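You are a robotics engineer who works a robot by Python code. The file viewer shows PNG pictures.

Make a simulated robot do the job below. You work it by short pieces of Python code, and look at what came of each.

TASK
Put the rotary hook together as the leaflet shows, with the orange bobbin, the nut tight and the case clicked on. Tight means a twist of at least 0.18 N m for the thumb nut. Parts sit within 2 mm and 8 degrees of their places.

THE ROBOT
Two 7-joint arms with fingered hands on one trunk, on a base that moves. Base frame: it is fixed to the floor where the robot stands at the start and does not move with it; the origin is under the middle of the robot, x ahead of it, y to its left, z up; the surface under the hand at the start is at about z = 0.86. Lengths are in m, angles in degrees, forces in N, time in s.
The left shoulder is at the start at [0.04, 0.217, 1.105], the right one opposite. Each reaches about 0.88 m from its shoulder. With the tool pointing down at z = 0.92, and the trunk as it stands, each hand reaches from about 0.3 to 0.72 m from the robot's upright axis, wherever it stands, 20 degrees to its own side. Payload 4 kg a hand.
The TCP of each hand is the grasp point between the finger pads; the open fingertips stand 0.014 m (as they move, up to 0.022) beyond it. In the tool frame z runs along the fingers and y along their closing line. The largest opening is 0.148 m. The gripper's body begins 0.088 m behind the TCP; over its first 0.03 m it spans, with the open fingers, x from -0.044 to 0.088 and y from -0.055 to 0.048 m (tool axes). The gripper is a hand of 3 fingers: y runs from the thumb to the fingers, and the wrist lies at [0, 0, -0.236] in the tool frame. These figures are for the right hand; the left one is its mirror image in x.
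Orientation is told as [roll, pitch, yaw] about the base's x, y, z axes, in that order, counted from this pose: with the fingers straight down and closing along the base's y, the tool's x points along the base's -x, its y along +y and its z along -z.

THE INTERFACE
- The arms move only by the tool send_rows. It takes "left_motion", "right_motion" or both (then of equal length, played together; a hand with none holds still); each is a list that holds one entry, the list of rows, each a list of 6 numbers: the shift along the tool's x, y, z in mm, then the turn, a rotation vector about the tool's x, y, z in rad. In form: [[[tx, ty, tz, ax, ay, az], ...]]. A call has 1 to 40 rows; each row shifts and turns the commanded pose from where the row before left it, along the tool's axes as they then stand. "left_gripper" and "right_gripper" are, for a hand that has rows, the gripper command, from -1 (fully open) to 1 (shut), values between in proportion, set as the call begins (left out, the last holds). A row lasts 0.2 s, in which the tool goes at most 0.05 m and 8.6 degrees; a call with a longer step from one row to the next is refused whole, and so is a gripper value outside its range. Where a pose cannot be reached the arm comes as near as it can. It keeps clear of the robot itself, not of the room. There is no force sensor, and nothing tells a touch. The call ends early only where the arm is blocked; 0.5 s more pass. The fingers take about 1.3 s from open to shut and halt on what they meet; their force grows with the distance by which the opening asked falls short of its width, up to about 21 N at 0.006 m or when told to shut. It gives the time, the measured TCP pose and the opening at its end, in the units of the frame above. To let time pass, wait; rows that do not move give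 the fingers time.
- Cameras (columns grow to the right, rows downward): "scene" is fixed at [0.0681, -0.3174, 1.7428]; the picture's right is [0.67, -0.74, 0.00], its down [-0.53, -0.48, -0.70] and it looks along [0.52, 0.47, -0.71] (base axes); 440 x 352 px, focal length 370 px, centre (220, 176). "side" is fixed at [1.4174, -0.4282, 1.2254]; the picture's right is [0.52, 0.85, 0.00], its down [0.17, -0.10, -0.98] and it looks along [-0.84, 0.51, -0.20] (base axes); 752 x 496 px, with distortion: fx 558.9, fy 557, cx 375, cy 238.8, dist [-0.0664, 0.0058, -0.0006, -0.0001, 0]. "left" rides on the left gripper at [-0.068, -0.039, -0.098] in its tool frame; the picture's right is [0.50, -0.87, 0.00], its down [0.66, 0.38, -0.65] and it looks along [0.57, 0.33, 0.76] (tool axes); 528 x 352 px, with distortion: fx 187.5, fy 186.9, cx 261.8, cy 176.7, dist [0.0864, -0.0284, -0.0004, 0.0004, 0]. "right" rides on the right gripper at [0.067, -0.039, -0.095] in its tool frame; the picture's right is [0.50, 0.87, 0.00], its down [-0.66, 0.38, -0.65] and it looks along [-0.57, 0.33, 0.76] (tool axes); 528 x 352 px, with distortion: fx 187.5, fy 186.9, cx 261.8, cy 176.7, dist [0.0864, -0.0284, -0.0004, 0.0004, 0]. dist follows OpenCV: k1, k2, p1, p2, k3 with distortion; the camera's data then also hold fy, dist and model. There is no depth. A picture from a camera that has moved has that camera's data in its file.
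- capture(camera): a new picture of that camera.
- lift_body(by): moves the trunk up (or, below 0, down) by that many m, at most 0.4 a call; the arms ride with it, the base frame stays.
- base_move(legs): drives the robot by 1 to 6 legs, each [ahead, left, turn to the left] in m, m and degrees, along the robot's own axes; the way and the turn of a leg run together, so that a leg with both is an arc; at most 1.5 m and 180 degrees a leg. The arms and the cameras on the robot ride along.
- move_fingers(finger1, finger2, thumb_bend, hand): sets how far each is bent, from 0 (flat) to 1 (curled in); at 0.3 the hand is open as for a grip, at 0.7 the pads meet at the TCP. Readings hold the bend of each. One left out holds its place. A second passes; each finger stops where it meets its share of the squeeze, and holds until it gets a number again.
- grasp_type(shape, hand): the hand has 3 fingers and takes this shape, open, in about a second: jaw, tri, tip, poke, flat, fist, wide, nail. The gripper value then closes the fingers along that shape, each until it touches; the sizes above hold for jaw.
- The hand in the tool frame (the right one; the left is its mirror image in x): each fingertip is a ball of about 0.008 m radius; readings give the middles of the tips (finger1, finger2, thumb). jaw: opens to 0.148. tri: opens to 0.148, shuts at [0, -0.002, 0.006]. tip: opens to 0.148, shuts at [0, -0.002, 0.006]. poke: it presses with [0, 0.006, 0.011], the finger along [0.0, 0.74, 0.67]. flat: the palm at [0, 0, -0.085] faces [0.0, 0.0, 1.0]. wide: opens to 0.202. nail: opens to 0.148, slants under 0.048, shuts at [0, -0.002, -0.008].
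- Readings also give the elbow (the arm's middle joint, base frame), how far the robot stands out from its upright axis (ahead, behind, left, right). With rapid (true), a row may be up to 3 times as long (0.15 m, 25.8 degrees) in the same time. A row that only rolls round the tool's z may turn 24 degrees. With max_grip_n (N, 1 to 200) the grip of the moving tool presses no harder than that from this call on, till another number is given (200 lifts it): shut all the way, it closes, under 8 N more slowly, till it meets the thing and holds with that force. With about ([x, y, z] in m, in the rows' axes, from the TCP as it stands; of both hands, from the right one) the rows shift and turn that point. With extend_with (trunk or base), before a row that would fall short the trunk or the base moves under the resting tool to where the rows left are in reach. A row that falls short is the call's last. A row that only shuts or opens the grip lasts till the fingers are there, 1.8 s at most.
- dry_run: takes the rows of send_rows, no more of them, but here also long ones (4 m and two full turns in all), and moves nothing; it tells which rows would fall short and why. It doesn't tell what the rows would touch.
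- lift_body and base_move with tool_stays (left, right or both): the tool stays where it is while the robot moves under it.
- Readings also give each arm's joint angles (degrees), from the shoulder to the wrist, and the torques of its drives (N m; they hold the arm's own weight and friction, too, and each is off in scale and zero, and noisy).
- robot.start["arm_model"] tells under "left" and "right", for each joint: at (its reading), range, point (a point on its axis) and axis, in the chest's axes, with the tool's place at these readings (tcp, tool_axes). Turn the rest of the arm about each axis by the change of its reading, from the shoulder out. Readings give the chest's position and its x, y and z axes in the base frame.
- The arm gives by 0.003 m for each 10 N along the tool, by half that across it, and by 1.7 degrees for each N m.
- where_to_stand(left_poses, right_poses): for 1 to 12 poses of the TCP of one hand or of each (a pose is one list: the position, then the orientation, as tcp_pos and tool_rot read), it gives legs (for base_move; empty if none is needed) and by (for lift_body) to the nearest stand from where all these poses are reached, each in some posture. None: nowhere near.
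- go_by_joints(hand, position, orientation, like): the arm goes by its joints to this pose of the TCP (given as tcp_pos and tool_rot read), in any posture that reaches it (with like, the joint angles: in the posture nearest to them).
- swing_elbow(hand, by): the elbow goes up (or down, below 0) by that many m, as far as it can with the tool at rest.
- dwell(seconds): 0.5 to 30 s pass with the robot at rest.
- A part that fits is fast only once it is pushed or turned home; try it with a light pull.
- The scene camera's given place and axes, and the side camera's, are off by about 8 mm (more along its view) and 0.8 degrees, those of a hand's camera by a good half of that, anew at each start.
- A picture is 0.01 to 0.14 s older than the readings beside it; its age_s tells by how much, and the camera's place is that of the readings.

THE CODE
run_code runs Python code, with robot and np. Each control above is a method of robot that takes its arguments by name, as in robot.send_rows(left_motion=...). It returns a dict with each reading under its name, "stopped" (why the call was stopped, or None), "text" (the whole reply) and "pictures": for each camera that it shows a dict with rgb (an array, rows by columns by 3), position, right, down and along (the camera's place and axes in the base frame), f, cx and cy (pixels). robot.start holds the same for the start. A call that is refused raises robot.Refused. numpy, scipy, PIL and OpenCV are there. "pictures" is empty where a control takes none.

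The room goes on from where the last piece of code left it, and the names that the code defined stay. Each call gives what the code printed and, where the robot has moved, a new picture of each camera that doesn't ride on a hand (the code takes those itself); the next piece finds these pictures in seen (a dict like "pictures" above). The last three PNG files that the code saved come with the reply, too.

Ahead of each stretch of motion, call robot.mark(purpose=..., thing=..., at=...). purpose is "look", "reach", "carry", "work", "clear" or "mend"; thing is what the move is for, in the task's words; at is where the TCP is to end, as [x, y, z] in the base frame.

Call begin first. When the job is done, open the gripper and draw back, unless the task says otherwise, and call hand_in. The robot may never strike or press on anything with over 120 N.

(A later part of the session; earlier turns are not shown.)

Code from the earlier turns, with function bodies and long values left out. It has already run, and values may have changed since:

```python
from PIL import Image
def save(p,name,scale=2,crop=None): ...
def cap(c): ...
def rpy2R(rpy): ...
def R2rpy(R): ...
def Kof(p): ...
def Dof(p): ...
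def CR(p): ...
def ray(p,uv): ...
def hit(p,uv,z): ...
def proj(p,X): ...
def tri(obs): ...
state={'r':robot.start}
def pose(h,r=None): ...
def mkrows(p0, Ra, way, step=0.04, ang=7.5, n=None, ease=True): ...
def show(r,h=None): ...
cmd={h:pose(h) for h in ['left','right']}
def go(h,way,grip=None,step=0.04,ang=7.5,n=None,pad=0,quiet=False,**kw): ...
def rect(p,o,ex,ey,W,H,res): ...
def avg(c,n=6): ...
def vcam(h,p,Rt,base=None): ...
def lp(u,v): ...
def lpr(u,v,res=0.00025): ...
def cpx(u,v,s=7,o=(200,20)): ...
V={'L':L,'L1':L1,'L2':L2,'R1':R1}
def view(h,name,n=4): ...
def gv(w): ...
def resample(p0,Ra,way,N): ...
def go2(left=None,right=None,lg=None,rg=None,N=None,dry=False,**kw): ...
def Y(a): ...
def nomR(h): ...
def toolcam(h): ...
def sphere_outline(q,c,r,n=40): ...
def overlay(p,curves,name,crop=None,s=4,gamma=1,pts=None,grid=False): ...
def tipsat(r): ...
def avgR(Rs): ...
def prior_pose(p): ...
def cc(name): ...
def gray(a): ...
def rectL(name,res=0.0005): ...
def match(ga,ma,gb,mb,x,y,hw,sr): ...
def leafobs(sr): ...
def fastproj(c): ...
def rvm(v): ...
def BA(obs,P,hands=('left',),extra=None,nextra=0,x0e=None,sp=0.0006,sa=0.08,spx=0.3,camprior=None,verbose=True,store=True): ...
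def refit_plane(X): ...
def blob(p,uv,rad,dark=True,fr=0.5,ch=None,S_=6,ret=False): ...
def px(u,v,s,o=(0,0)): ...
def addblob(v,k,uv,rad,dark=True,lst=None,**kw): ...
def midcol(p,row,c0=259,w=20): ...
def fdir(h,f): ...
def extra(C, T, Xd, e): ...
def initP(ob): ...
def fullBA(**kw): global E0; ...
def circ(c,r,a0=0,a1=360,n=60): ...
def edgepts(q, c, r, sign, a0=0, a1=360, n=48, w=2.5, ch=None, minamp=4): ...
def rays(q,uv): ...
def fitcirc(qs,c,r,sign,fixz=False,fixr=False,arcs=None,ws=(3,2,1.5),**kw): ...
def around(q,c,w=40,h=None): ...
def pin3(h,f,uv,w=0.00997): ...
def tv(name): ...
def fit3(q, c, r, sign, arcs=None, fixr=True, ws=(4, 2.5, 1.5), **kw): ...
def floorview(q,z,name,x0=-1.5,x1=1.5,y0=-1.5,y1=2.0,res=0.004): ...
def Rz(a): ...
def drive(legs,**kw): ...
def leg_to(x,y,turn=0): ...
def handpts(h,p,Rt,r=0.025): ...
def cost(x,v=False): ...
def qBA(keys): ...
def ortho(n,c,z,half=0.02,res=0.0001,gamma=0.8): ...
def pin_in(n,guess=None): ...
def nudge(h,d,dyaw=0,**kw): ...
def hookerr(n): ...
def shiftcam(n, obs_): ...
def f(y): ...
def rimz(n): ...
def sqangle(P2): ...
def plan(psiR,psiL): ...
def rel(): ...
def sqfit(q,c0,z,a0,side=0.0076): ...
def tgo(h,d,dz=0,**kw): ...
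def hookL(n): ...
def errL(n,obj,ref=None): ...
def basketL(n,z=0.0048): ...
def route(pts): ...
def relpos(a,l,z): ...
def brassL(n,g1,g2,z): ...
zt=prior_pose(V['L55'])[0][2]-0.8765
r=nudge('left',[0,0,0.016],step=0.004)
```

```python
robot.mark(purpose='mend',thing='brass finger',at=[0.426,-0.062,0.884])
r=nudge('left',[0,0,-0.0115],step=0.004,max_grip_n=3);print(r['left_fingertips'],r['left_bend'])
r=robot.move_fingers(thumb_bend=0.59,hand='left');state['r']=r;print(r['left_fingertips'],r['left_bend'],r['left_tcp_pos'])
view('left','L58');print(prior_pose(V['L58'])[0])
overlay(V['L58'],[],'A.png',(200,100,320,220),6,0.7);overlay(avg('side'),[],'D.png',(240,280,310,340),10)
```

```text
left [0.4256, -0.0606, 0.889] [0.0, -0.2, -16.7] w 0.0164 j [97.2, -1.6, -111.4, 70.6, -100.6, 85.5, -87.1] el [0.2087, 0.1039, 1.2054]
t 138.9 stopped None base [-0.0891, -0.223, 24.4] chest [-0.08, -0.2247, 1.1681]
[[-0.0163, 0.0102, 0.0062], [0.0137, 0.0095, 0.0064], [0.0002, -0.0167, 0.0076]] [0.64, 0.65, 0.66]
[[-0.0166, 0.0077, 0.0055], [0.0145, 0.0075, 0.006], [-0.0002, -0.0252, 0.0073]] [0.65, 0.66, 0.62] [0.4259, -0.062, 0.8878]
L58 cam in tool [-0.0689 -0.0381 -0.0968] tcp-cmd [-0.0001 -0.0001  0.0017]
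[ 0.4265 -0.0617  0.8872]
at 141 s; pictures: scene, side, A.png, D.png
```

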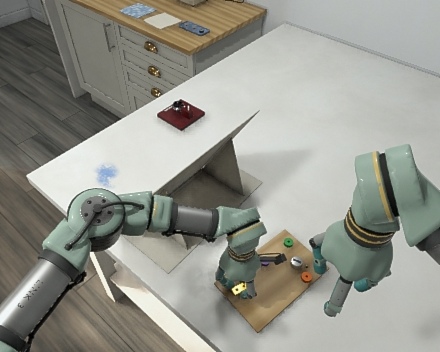

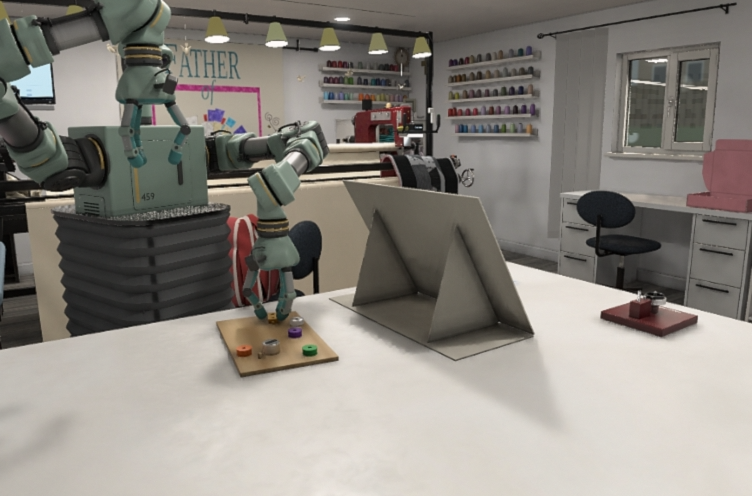

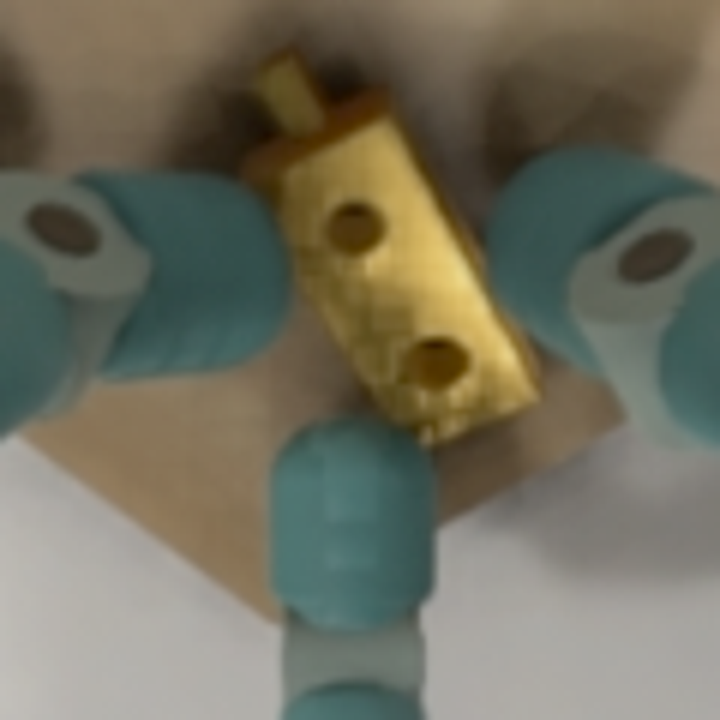

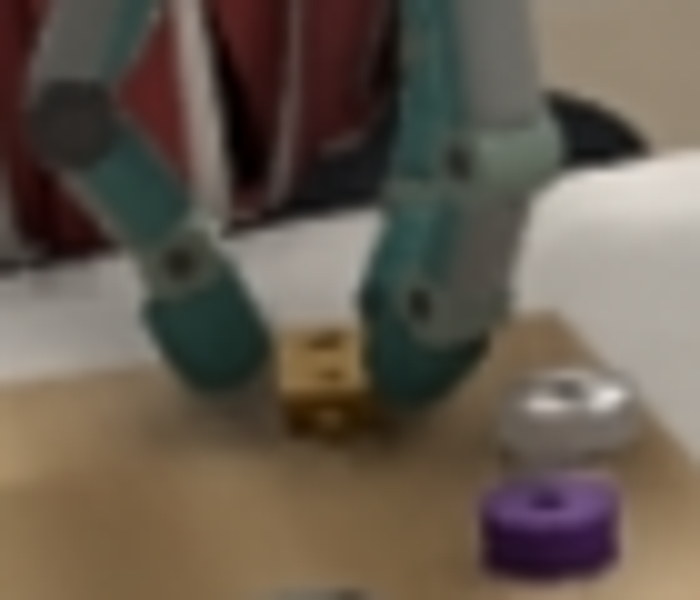

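```python
print(cmd['left'][0], R2rpy(cmd['left'][1]))
r=state['r']
print({k:v for k,v in r.items() if k not in('pictures','text')})
view('left','L59')
from PIL import Image
im=V['L59']['rgb']
Image.fromarray(np.uint8(np.clip(im,0,255))).resize((1056,704),Image.LANCZOS).save('a.png')
```

```text
[ 0.426  -0.0619  0.8861] [  0.    0.  -16.5]
{'stopped': None, 'time': 140.3, 'left_tcp_pos': [0.4259, -0.062, 0.8878], 'left_tool_rot': [-0.1, -0.3, -16.7], 'left_grip_width': 0.0206, 'left_shape': 'fingers', 'left_bend': [0.65, 0.66, 0.62], 'left_fingertips': [[-0.0166, 0.0077, 0.0055], [0.0145, 0.0075, 0.006], [-0.0002, -0.0252, 0.0073]], 'left_joint angles': [97.1, -1.6, -111.4, 70.6, -100.6, 85.4, -87.0], 'left_joint torques': [27.91, 1.25, 5.1, -2.35, 0.14, -0.05, 0.02], 'left_elbow': [0.207, 0.1026, 1.2051], 'right_tcp_pos': [0.4041, -0.2704, 1.1905], 'right_tool_rot': [-0.3, -0.2, 166.0], 'right_grip_width': 0.0543, 'right_shape': 'jaw', 'right_bend': [0.55, 0.55, 0.55], 'right_fingertips': [[0.0315, 0.0171, 0.006], [-0.0301, 0.018, 0.0059], [0.0006, -0.0369, 0.0055]], 'right_joint angles': [125.1, 44.9, -91.2, 100.7, -112.6, 137.5, -43.6], 'right_joint torques': [13.4, -3.61, 4.05, -2.59, -0.07, 0.27, 0.01], 'right_elbow': [0.3459, -0.5287, 1.3277], 'trunk travel left (down, up)': [-0.34, 0.165], 'robot x, y, heading': [-0.0891, -0.223, 24.4], 'stands out': [0.594, 0.276, 0.276, 0.523], 'chest position': [-0.0798, -0.2247, 1.1681], 'chest axes': [[0.9108, 0.4128, -0.0047], [-0.4128, 0.9108, 0.0015], [0.0049, 0.0006, 1.0]]}
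L59 cam in tool [-0.0689 -0.038  -0.0968] tcp-cmd [-0.0001 -0.0001  0.0017]
at 141 s; pictures: a.png
```

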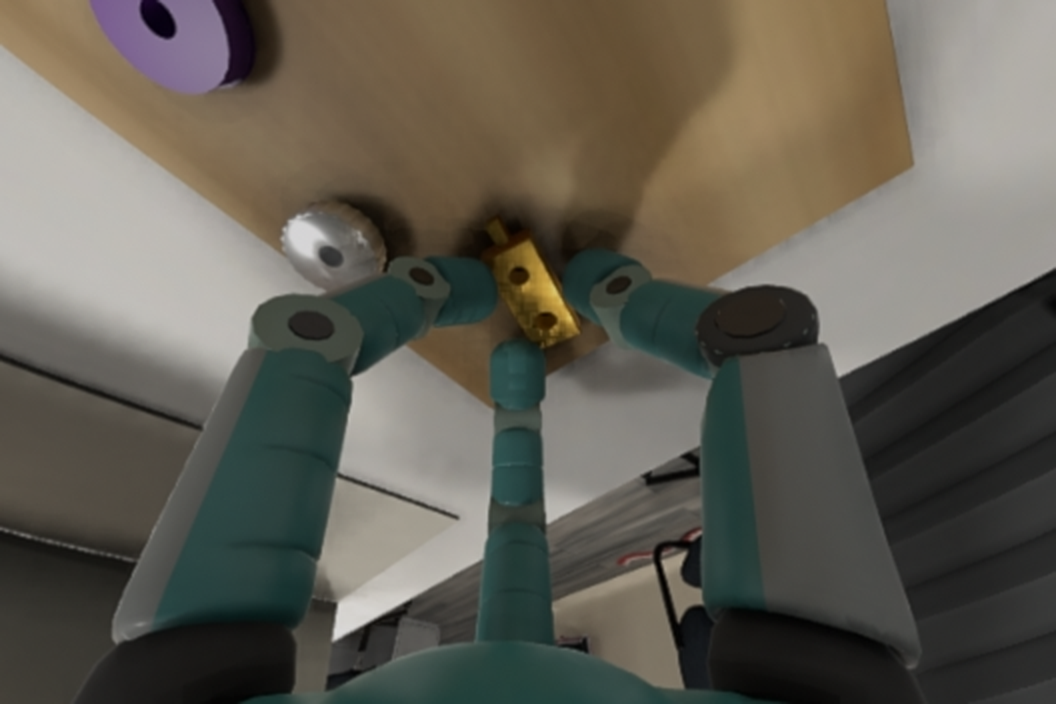

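```python
q=tv('L59')
z=0.8878-0.877
try:
    print(brassL('L59',px(356,228,6,(200,100)),px(439,363,6,(200,100)),z))
except Exception as e: print('err',e)
save(q,'a.png',6,(200,90,330,200))
for nm,uv in dict(h1=(259.5,137.5),h2=(273,160.5)).items():
    print(nm,np.round(hit(q,uv,z)*1000,1))
```

```text
L59 fh1 [-12.053   -7.8959  10.8   ] fh2 [ 9.197 -5.556 10.8  ] len 21.38 ang -173.72
(array([-0.0121, -0.0079,  0.0108]), array([ 0.0092, -0.0056,  0.0108]), array([258.5917, 137.5389]), array([271.1563, 162.0551]))
h1 [-11.8  -8.4  10.8]
h2 [ 8.7 -7.3 10.8]
at 141 s; pictures: a.png
```

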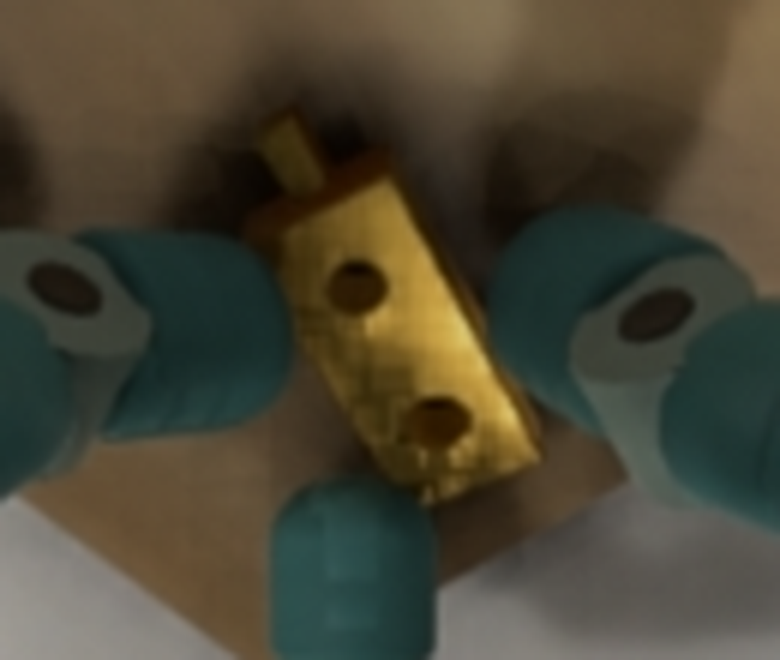

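```python
robot.mark(purpose='reach',thing='brass finger',at=[0.4266,-0.060,0.884])
r=robot.move_fingers(thumb_bend=0.57,hand='left'); state['r']=r
print(r['left_bend'],r['left_fingertips'])
R=cmd['left'][1]
p=cmd['left'][0]+R@np.array([0,0.002,0])
p2=p.copy(); p2[2]=0.8828
r=go('left',[(p,R),(p2,R)],step=0.004)
r=state['r']
print(r['left_tcp_pos'],r['left_tool_rot'],r['left_bend'],r['left_fingertips'],r['left_joint torques'])
view('left','L60'); save(tv('L60'),'a.png',6,(200,90,330,200))
```

```text
[0.66, 0.66, 0.57] [[-0.0161, 0.0053, 0.0048], [0.0145, 0.0075, 0.006], [-0.0007, -0.0328, 0.0058]]
left [0.4261, -0.06, 0.8837] [-0.1, -0.3, -16.7] w 0.0274 j [96.7, -1.5, -111.5, 70.5, -100.8, 85.1, -87.1] el [0.2066, 0.1049, 1.2035]
t 142.7 stopped None base [-0.0891, -0.223, 24.4] chest [-0.0798, -0.2246, 1.1681]
[0.4261, -0.06, 0.8837] [-0.1, -0.3, -16.7] [0.66, 0.66, 0.56] [[-0.0161, 0.0053, 0.0048], [0.0145, 0.0075, 0.006], [-0.0006, -0.0338, 0.0062]] [28.24, 0.28, 5.16, -2.55, 0.05, -0.1, -0.01]
L60 cam in tool [-0.0674 -0.0391 -0.0982] tcp-cmd [-0.0005 -0.      0.0009]
at 143 s; pictures: scene, side, a.png
```

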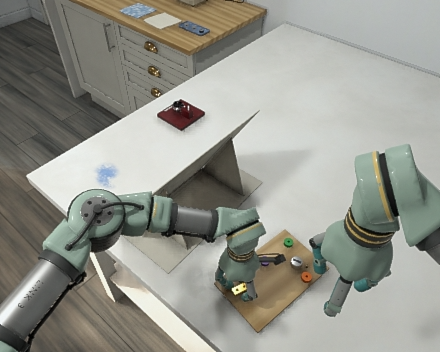

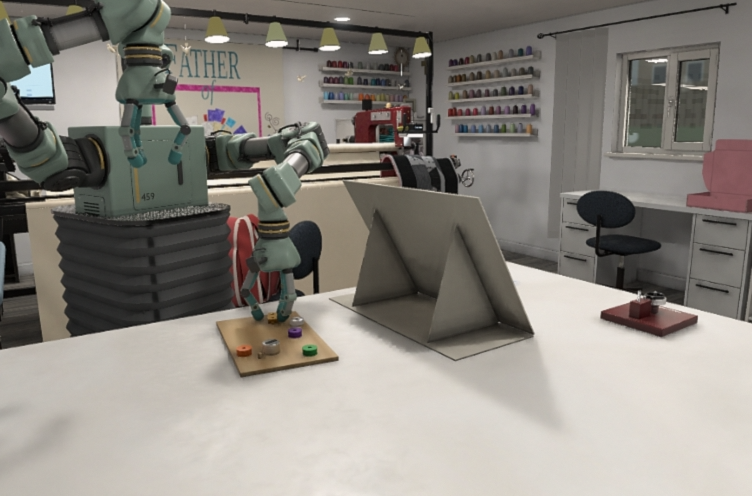

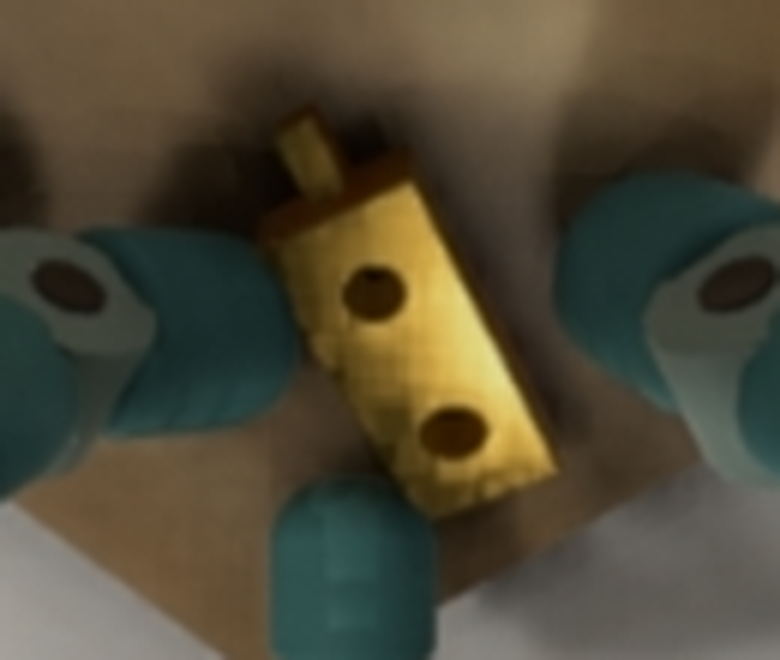

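```python
z=0.8837-0.877
q=tv('L60')
for nm,uv in dict(h1=px(374,294,6,(200,90)),h2=px(453,432,6,(200,90))).items():
    print(nm,np.round(hit(q,uv,z)*1000,1))
r=robot.move_fingers(thumb_bend=0.69,hand='left'); state['r']=r
print(r['left_bend'],r['left_fingertips'],r['left_tcp_pos'])
view('left','L61'); save(tv('L61'),'a.png',6,(200,90,330,200))
```

```text
h1 [-12.3 -10.5   6.7]
h2 [ 7.5 -9.3  6.7]
[0.66, 0.66, 0.6] [[-0.0161, 0.0053, 0.0048], [0.0145, 0.0075, 0.006], [-0.0003, -0.0321, 0.0082]] [0.4263, -0.0606, 0.8826]
L61 cam in tool [-0.0678 -0.0392 -0.1013] tcp-cmd [-0.0003 -0.0006 -0.0002]
at 144 s; pictures: scene, side, a.png
```

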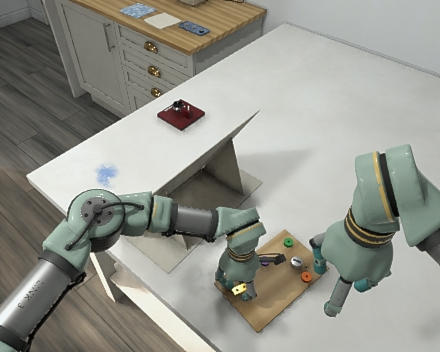

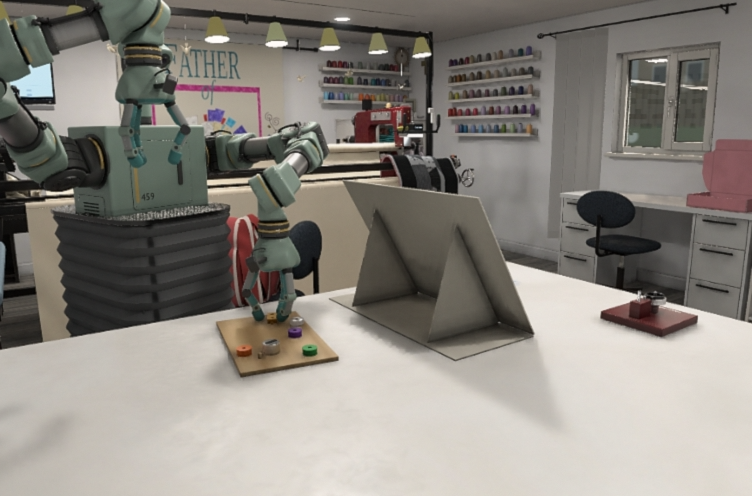

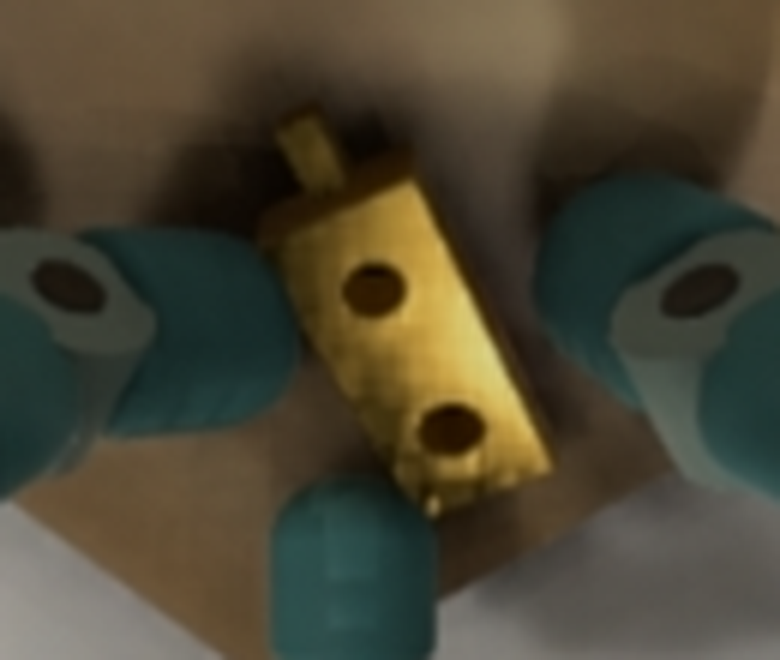

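```python
nudge('left',[0,0,0.0015],pad=2)
r=state['r']
print(r['left_bend'],r['left_fingertips'],r['left_tcp_pos'])
view('left','L62'); save(tv('L62'),'a.png',6,(200,90,330,200))
```

```text
left [0.4258, -0.0599, 0.8851] [-0.1, -0.3, -16.7] w 0.0242 j [96.9, -1.4, -111.5, 70.5, -100.7, 85.2, -87.2] el [0.2078, 0.107, 1.202]
t 144.6 stopped None base [-0.0891, -0.223, 24.4] chest [-0.0798, -0.2246, 1.1681]
[0.66, 0.66, 0.6] [[-0.0161, 0.0053, 0.0048], [0.0145, 0.0075, 0.006], [-0.0002, -0.0299, 0.0078]] [0.4258, -0.0599, 0.8851]
L62 cam in tool [-0.0682 -0.0379 -0.0979] tcp-cmd [-0.0008  0.0001  0.0008]
at 145 s; pictures: scene, side, a.png
```

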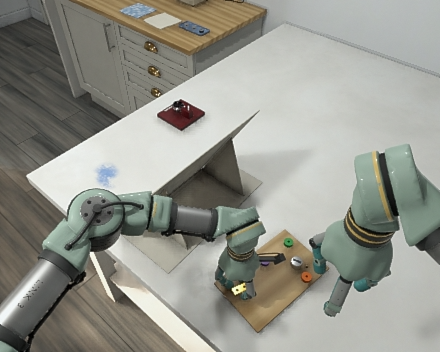

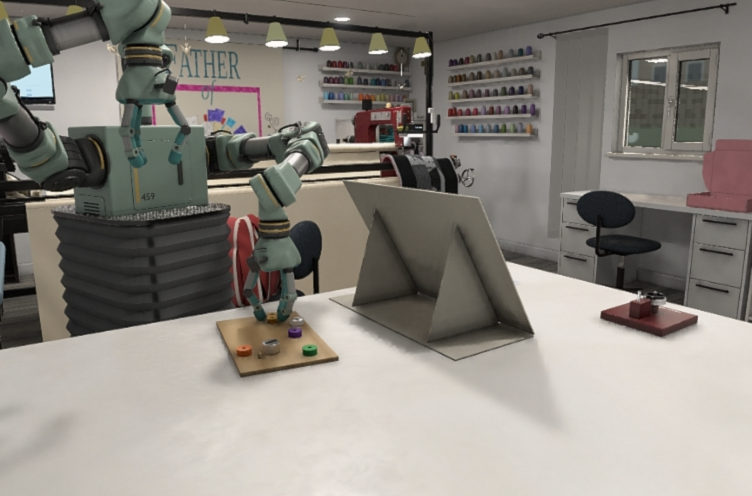

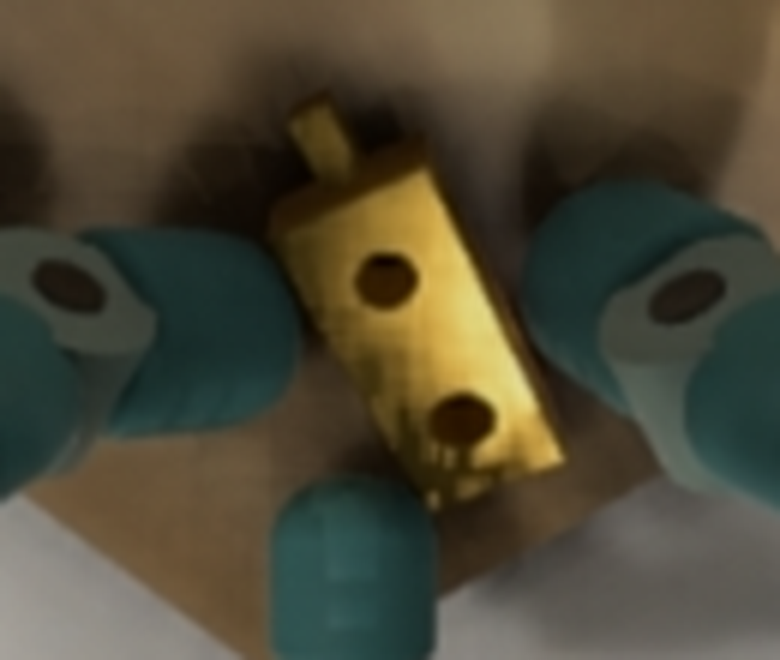

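```python
r=robot.dwell(seconds=1.0); state['r']=r
print(r['left_bend'],r['left_fingertips'],r['left_tcp_pos'])
view('left','L63'); save(tv('L63'),'a.png',6,(200,90,330,200))
z=0.8851-0.877
q=tv('L62')
for nm,uv in dict(h1=px(386,280,6,(200,90)),h2=px(463,418,6,(200,90))).items():
    print(nm,np.round(hit(q,uv,z)*1000,1))
```

```text
[0.66, 0.66, 0.6] [[-0.0161, 0.0053, 0.0048], [0.0145, 0.0075, 0.006], [-0.0002, -0.0299, 0.0078]] [0.4258, -0.0602, 0.8852]
L63 cam in tool [-0.0682 -0.0379 -0.0979] tcp-cmd [-0.0008 -0.0002  0.0009]
h1 [-12.4 -12.    8.1]
h2 [  7.2 -10.8   8.1]
at 146 s; pictures: scene, side, a.png
```

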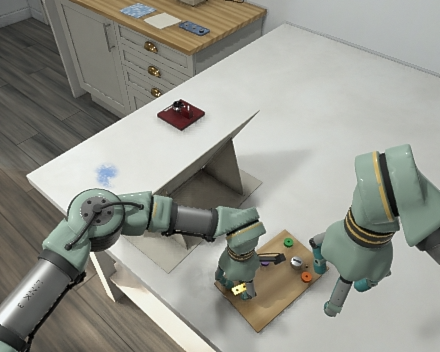

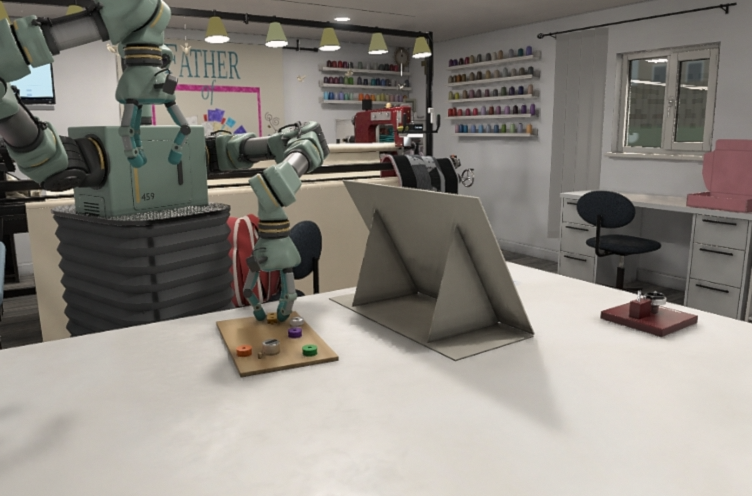

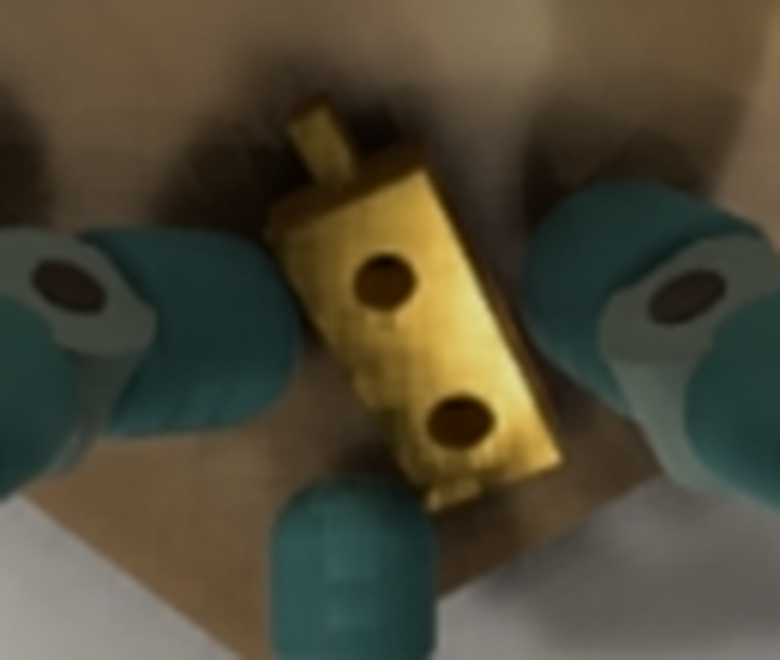

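```python
r=robot.move_fingers(thumb_bend=0.575,hand='left'); state['r']=r
print(r['left_bend'],r['left_fingertips'],r['left_tcp_pos'])
r=robot.move_fingers(thumb_bend=0.69,hand='left'); state['r']=r
print(r['left_bend'],r['left_fingertips'],r['left_tcp_pos'])
view('left','L64'); save(tv('L64'),'a.png',6,(200,90,330,200))
```

```text
[0.66, 0.66, 0.57] [[-0.0161, 0.0053, 0.0048], [0.0145, 0.0075, 0.006], [0.0003, -0.0329, 0.0057]] [0.4258, -0.0602, 0.8852]
[0.66, 0.66, 0.62] [[-0.0161, 0.0053, 0.0048], [0.0145, 0.0075, 0.006], [-0.0001, -0.0271, 0.0079]] [0.4258, -0.0602, 0.8852]
L64 cam in tool [-0.0682 -0.0379 -0.0979] tcp-cmd [-0.0008 -0.0002  0.0009]
at 148 s; pictures: scene, side, a.png
```

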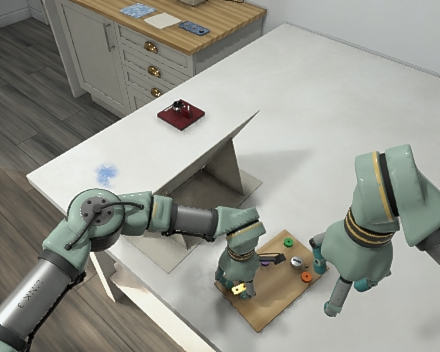

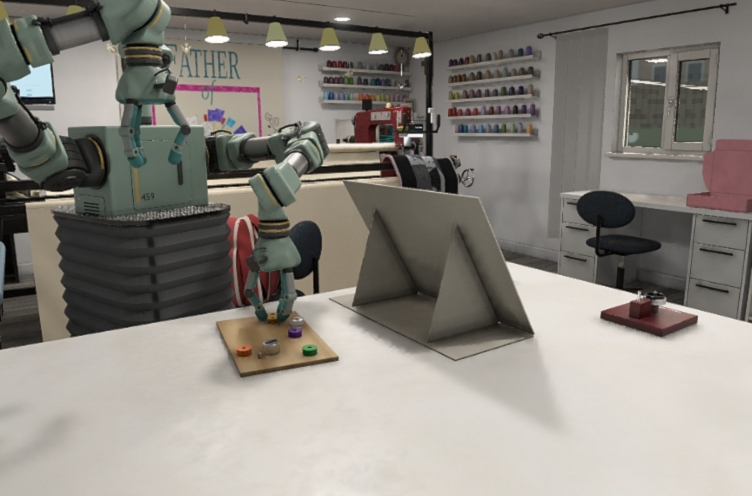

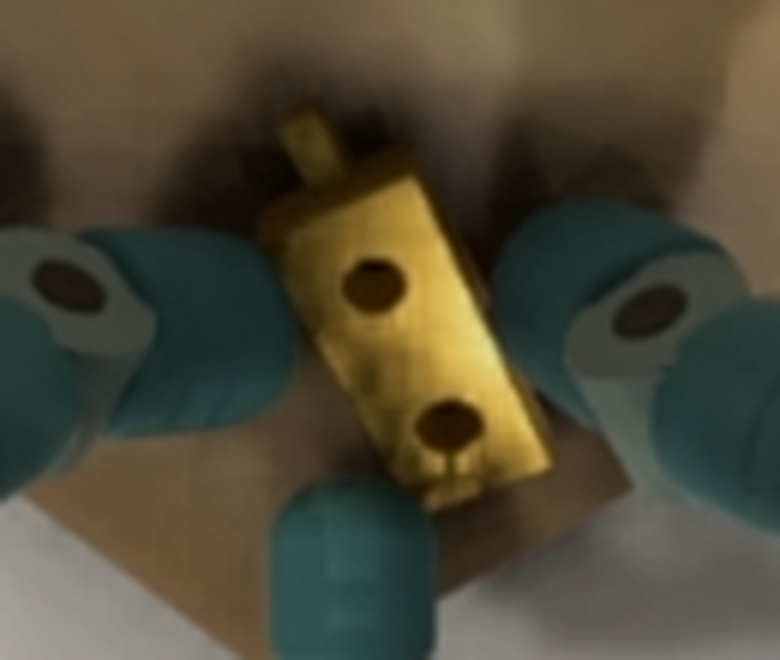

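```python
nudge('left',[0,0,-0.003],pad=1)
r=state['r']
print(r['left_bend'],r['left_fingertips'],r['left_tcp_pos'],r['left_joint torques'])
view('left','L65'); save(tv('L65'),'a.png',6,(200,90,330,200))
tgo('left',[0,0,0],max_grip_n=8,pad=2)
r=state['r']
print(r['left_bend'],r['left_fingertips'],r['left_tcp_pos'],r['left_joint torques'])
view('left','L66'); save(tv('L66'),'b.png',6,(200,90,330,200))
```

```text
left [0.4272, -0.0618, 0.8844] [-0.2, -0.4, -16.6] w 0.0192 j [96.8, -1.5, -111.5, 70.3, -100.7, 85.1, -87.3] el [0.2078, 0.107, 1.202]
t 148.6 stopped None base [-0.0891, -0.223, 24.4] chest [-0.0806, -0.2257, 1.1692]
[0.66, 0.66, 0.63] [[-0.0161, 0.0053, 0.0048], [0.0141, 0.0078, 0.0058], [-0.0002, -0.0252, 0.0081]] [0.4272, -0.0618, 0.8844] [24.94, 1.52, 4.12, -1.75, -0.23, -0.16, 0.09]
L65 cam in tool [-0.0667 -0.0383 -0.0982] tcp-cmd [ 0.0006 -0.0018  0.0031]
left [0.4272, -0.0618, 0.8843] [-0.3, -0.4, -16.6] w 0.0192 j [96.7, -1.4, -111.4, 70.4, -100.6, 85.1, -87.3] el [0.2068, 0.1036, 1.2003]
t 149.3 stopped None base [-0.0891, -0.223, 24.4] chest [-0.0804, -0.2257, 1.1691]
[0.66, 0.66, 0.63] [[-0.0161, 0.0053, 0.0048], [0.0141, 0.0078, 0.0058], [-0.0002, -0.0252, 0.0081]] [0.4272, -0.0618, 0.8843] [25.49, 1.44, 3.57, -1.85, -0.18, 0.0, -0.04]
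L66 cam in tool [-0.0666 -0.0382 -0.0982] tcp-cmd [ 0.0006 -0.0018  0.003 ]
at 149 s; pictures: scene, side, a.png, b.png
```

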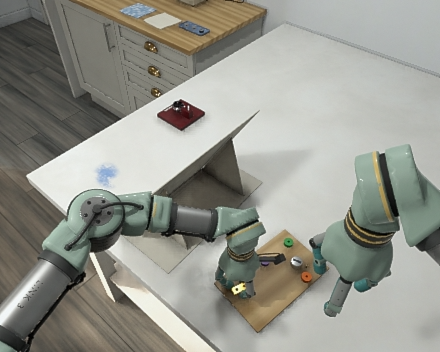

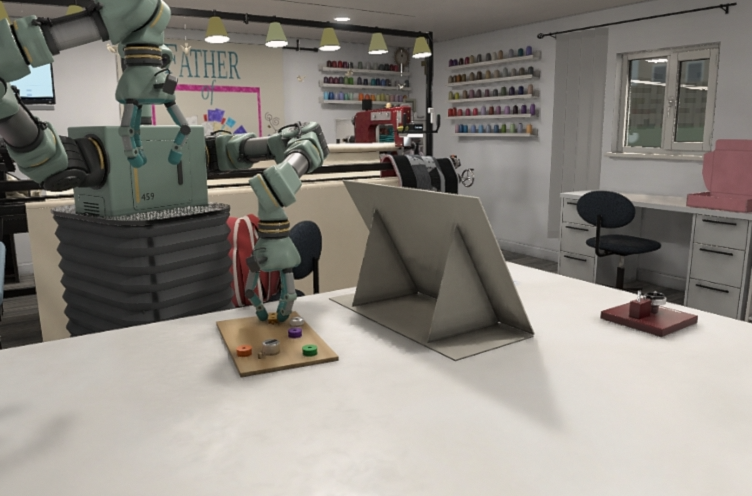

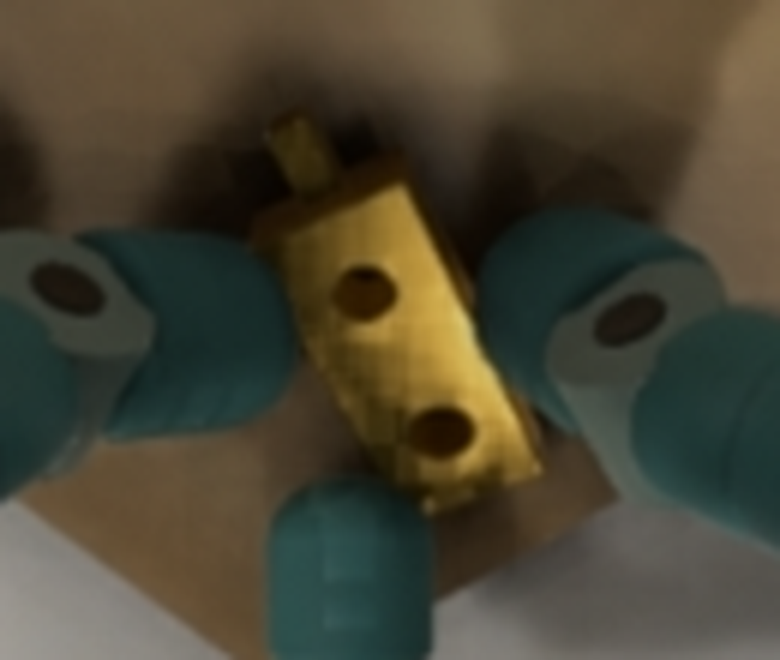

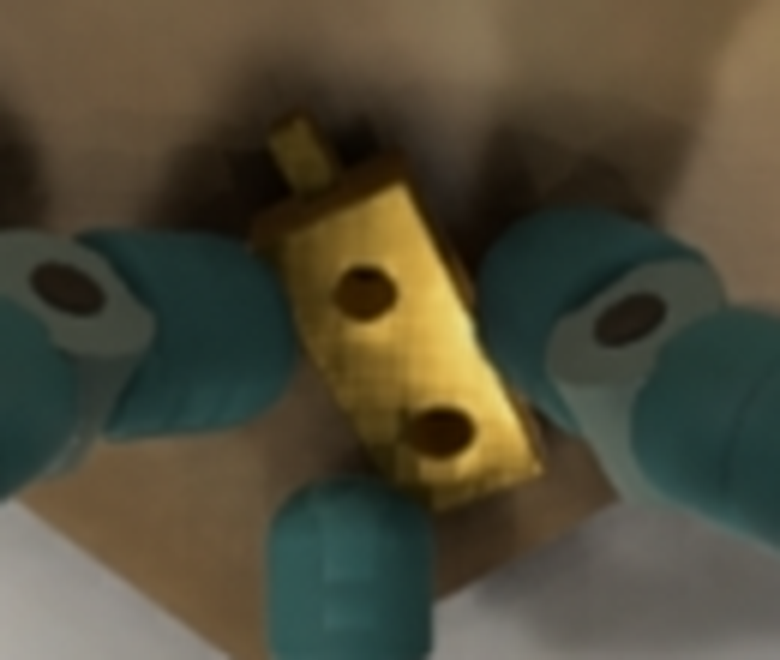

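```python
robot.mark(purpose='carry',thing='brass finger',at=[0.4266,-0.060,0.897])
nudge('left',[0,0,0.015],step=0.004)
r=state['r']
print(r['left_bend'],r['left_fingertips'],r['left_tcp_pos'],r['left_joint torques'])
view('left','L67'); save(tv('L67'),'a.png',6,(200,90,330,200))
s=avg('side'); 
Image.fromarray(np.uint8(np.clip(s['rgb'] if isinstance(s,dict) else s,0,255))).crop((235,280,325,350)).resize((900,700),Image.LANCZOS).save('b.png')
```

```text
left [0.4263, -0.0612, 0.8965] [-0.1, -0.3, -16.6] w 0.0184 j [98.1, -1.4, -111.1, 70.7, -100.1, 86.1, -87.6] el [0.2072, 0.1025, 1.2108]
t 150.6 stopped None base [-0.0891, -0.223, 24.4] chest [-0.0792, -0.2252, 1.1688]
[0.66, 0.66, 0.64] [[-0.0165, 0.0062, 0.0062], [0.0141, 0.0078, 0.0058], [0.0004, -0.0241, 0.0078]] [0.4263, -0.0612, 0.8965] [29.8, 0.51, 4.81, -2.41, 0.07, 0.08, -0.09]
L67 cam in tool [-0.068  -0.0384 -0.0982] tcp-cmd [-0.0003 -0.0012  0.0002]
at 151 s; pictures: scene, side, a.png, b.png
```

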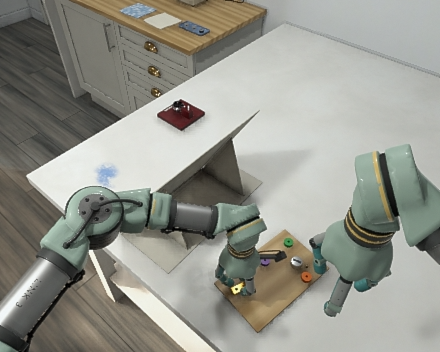

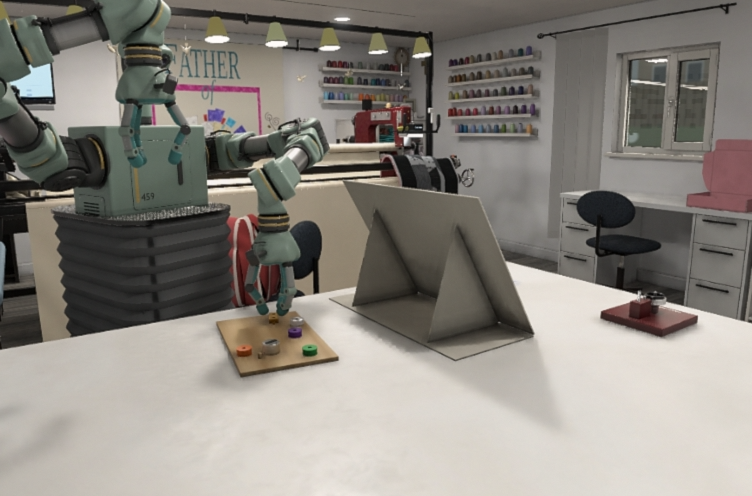

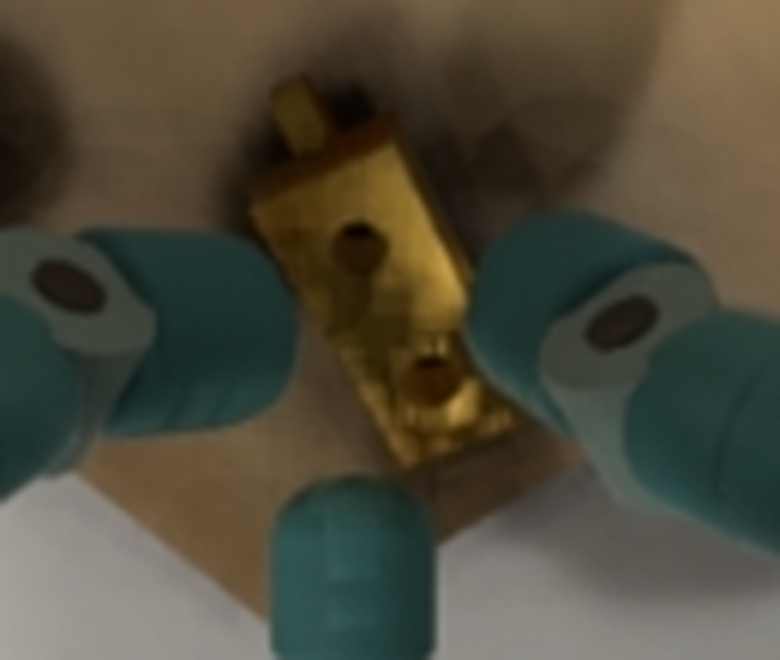

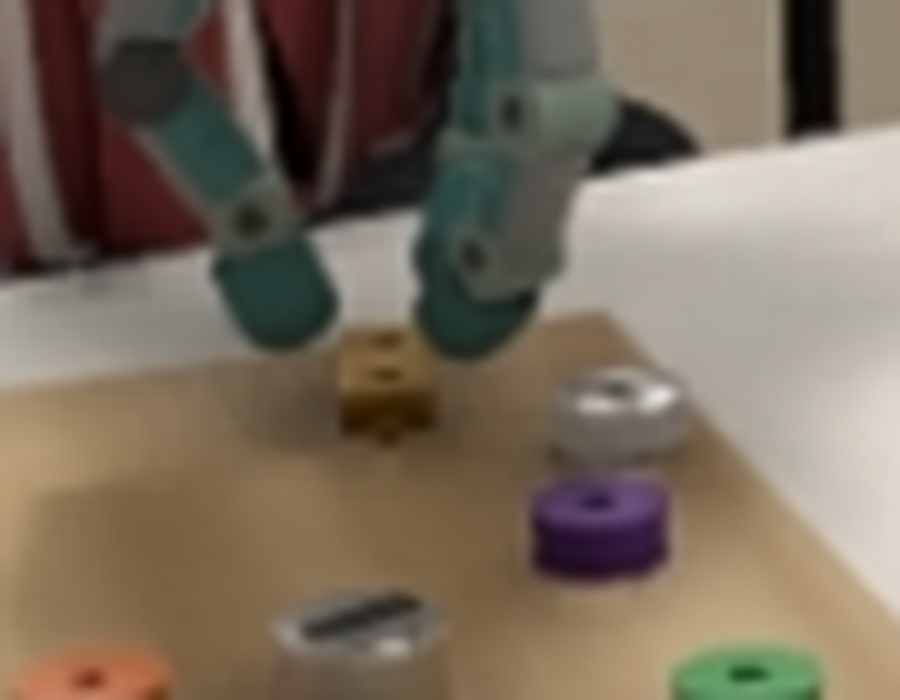

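```python
print([ (j['at'],j['range']) for j in robot.start['arm_model']['left']['joints']] if 'joints' in robot.start['arm_model']['left'] else robot.start['arm_model']['left'])
q=cc('L67')
h1=hit(q,px(359,248,6,(200,90)),0.877); h2=hit(q,px(430,381,6,(200,90)),0.877)
print(h1,h2,np.linalg.norm(h1-h2),np.degrees(np.arctan2(*(h1-h2)[1::-1])))
for nm,uv in dict(c1=(251,208),c2=(392,140),c3=(516,417),c4=(405,467)).items():
    print(nm,np.round(hit(q,px(*uv,6,(200,90)),0.877),4))
```

```text
{'at': [135.76, 47.9, -98.18, 95.89, -114.61, 146.21, -96.13], 'range': [[-66.0, 170.0], [-23.0, 147.0], [-147.0, 147.0], [2.0, 144.0], [-164.0, 164.0], [-164.0, 164.0], [-172.0, 172.0]], 'point': [[0.0353, 0.1458, 0.0011], [0.0353, 0.216, 0.0011], [0.0863, 0.2973, 0.054], [0.2238, 0.4669, 0.1903], [0.2895, 0.4216, 0.2396], [0.3956, 0.2825, 0.3109], [0.396, 0.2824, 0.2559]], 'axis': [[0.0, -1.0, -0.0005], [-0.7194, -0.0004, 0.6946], [-0.4657, -0.7417, -0.4827], [0.6388, 0.0958, -0.7634], [-0.5614, 0.7365, -0.3774], [-0.0969, 0.861, 0.4993], [-0.0074, 0.0002, 1.0]], 'slides': [False, False, False, False, False, False, False], 'tcp': [0.3973, 0.2824, 0.0752], 'tool_axes': [[-1.0, -0.0009, -0.0074], [-0.0009, 1.0, -0.0002], [0.0074, -0.0002, -1.0]]}
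[ 0.4355 -0.0725  0.877 ] [ 0.4171 -0.0653  0.877 ] 0.01975667253090239 -21.129939609864447
c1 [ 0.4474 -0.0679  0.877 ]
c2 [ 0.4413 -0.0839  0.877 ]
c3 [ 0.4053 -0.0689  0.877 ]
c4 [ 0.41   -0.0536  0.877 ]
at 151 s; pictures: none, as the robot has not moved
```

```python
q=cc('L67')
save(q,'a.png',8,(120,70,230,160))
nut=np.array([0.480,-0.0446,0.884])
print(proj(q,nut[None]) )
s=avg('side',) if False else None
for n in ['L59','L62','L67']:
    print(n,proj(cc(n),nut[None]))
save(cc('L59'),'b.png',8,(120,80,230,170))
s=avg('side'); im=np.uint8(np.clip(s['rgb'] if isinstance(s,dict) else s,0,255))
Image.fromarray(im).crop((280,308,315,343)).resize((700,700),Image.BICUBIC).save('c.png')
```

```text
[[173.5492 120.3789]]
L59 [[167.2747 128.3697]]
L62 [[166.6401 126.9319]]
L67 [[173.5492 120.3789]]
at 151 s; pictures: a.png, b.png, c.png
```

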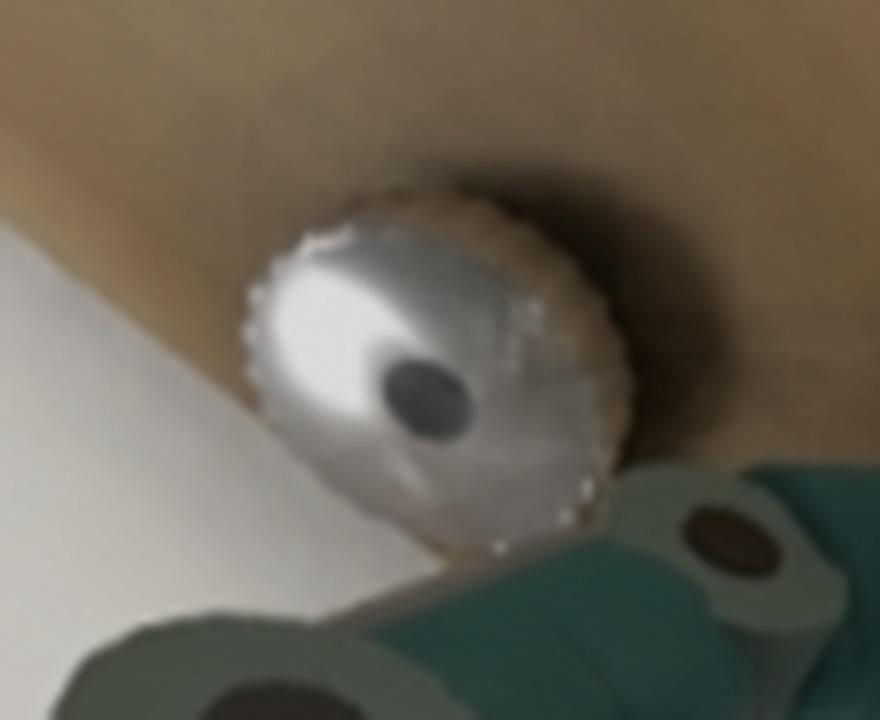

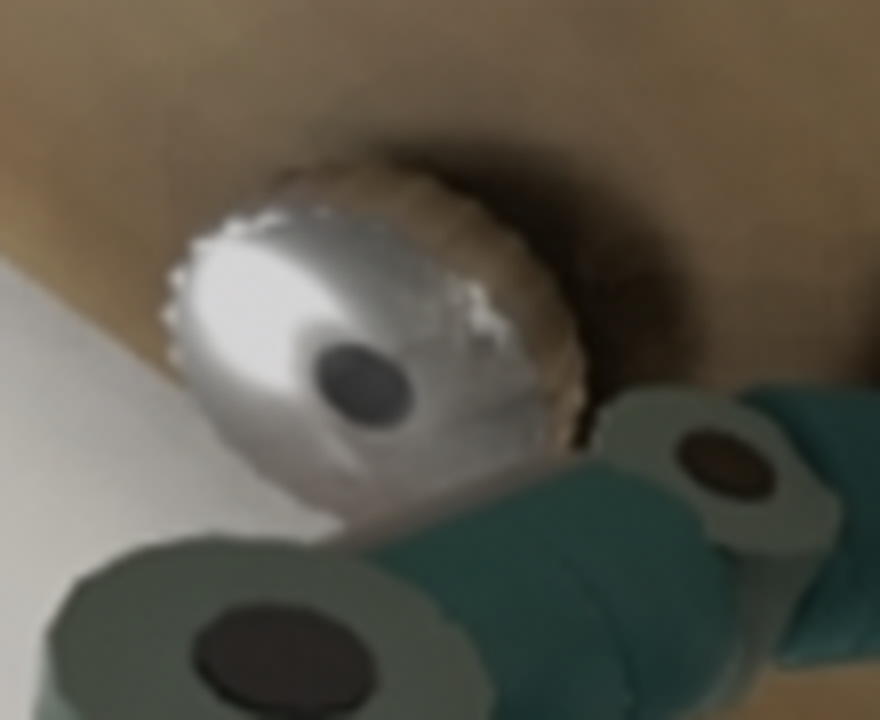

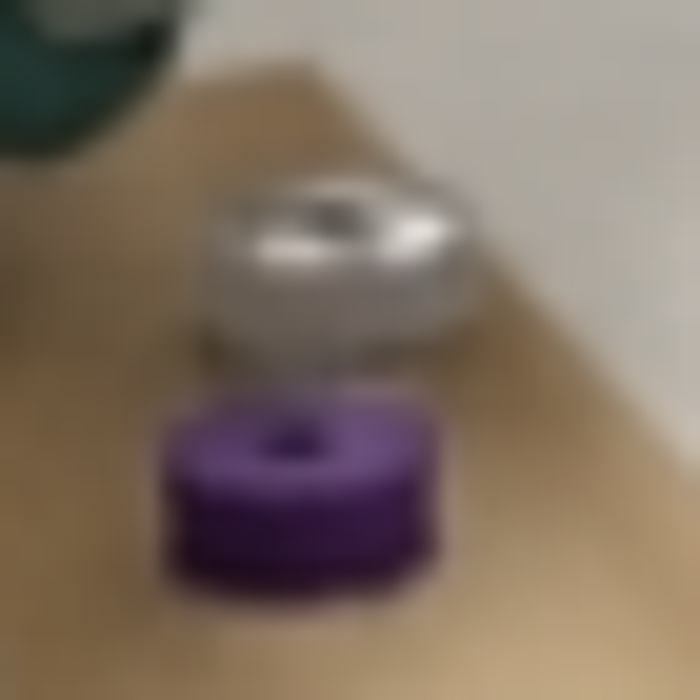

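```python
robot.mark(purpose='reach',thing='thumb nut',at=[0.480,-0.0446,0.886])
p0=cmd['left'][0].copy()
go('left',[(p0+[0.008,0.003,0.011],Y(-15)),(np.array([0.478,-0.0455,0.9065]),Y(-8))],grip=gv(0.042),step=0.02,max_grip_n=10)
view('left','L68')
q=cc('L68')
save(q,'a.png',6,(200,80,330,190))
print(proj(q,nut[None]), state['r']['left_fingertips'])
```

```text
left [0.4775, -0.0461, 0.9059] [-0.2, 0.3, -8.3] w 0.0435 j [96.3, -8.5, -112.4, 48.1, -96.6, 92.2, -97.2] el [0.2202, 0.0596, 1.2013]
t 151.8 stopped None base [-0.0891, -0.223, 24.4] chest [-0.0787, -0.2256, 1.1688]
L68 cam in tool [-0.0687 -0.0383 -0.0996] tcp-cmd [-0.0005 -0.0006 -0.0006]
[[254.7253 145.8092]] [[-0.0247, 0.014, 0.0065], [0.0253, 0.0148, 0.0061], [0.0006, -0.029, 0.0053]]
at 152 s; pictures: scene, side, a.png
```

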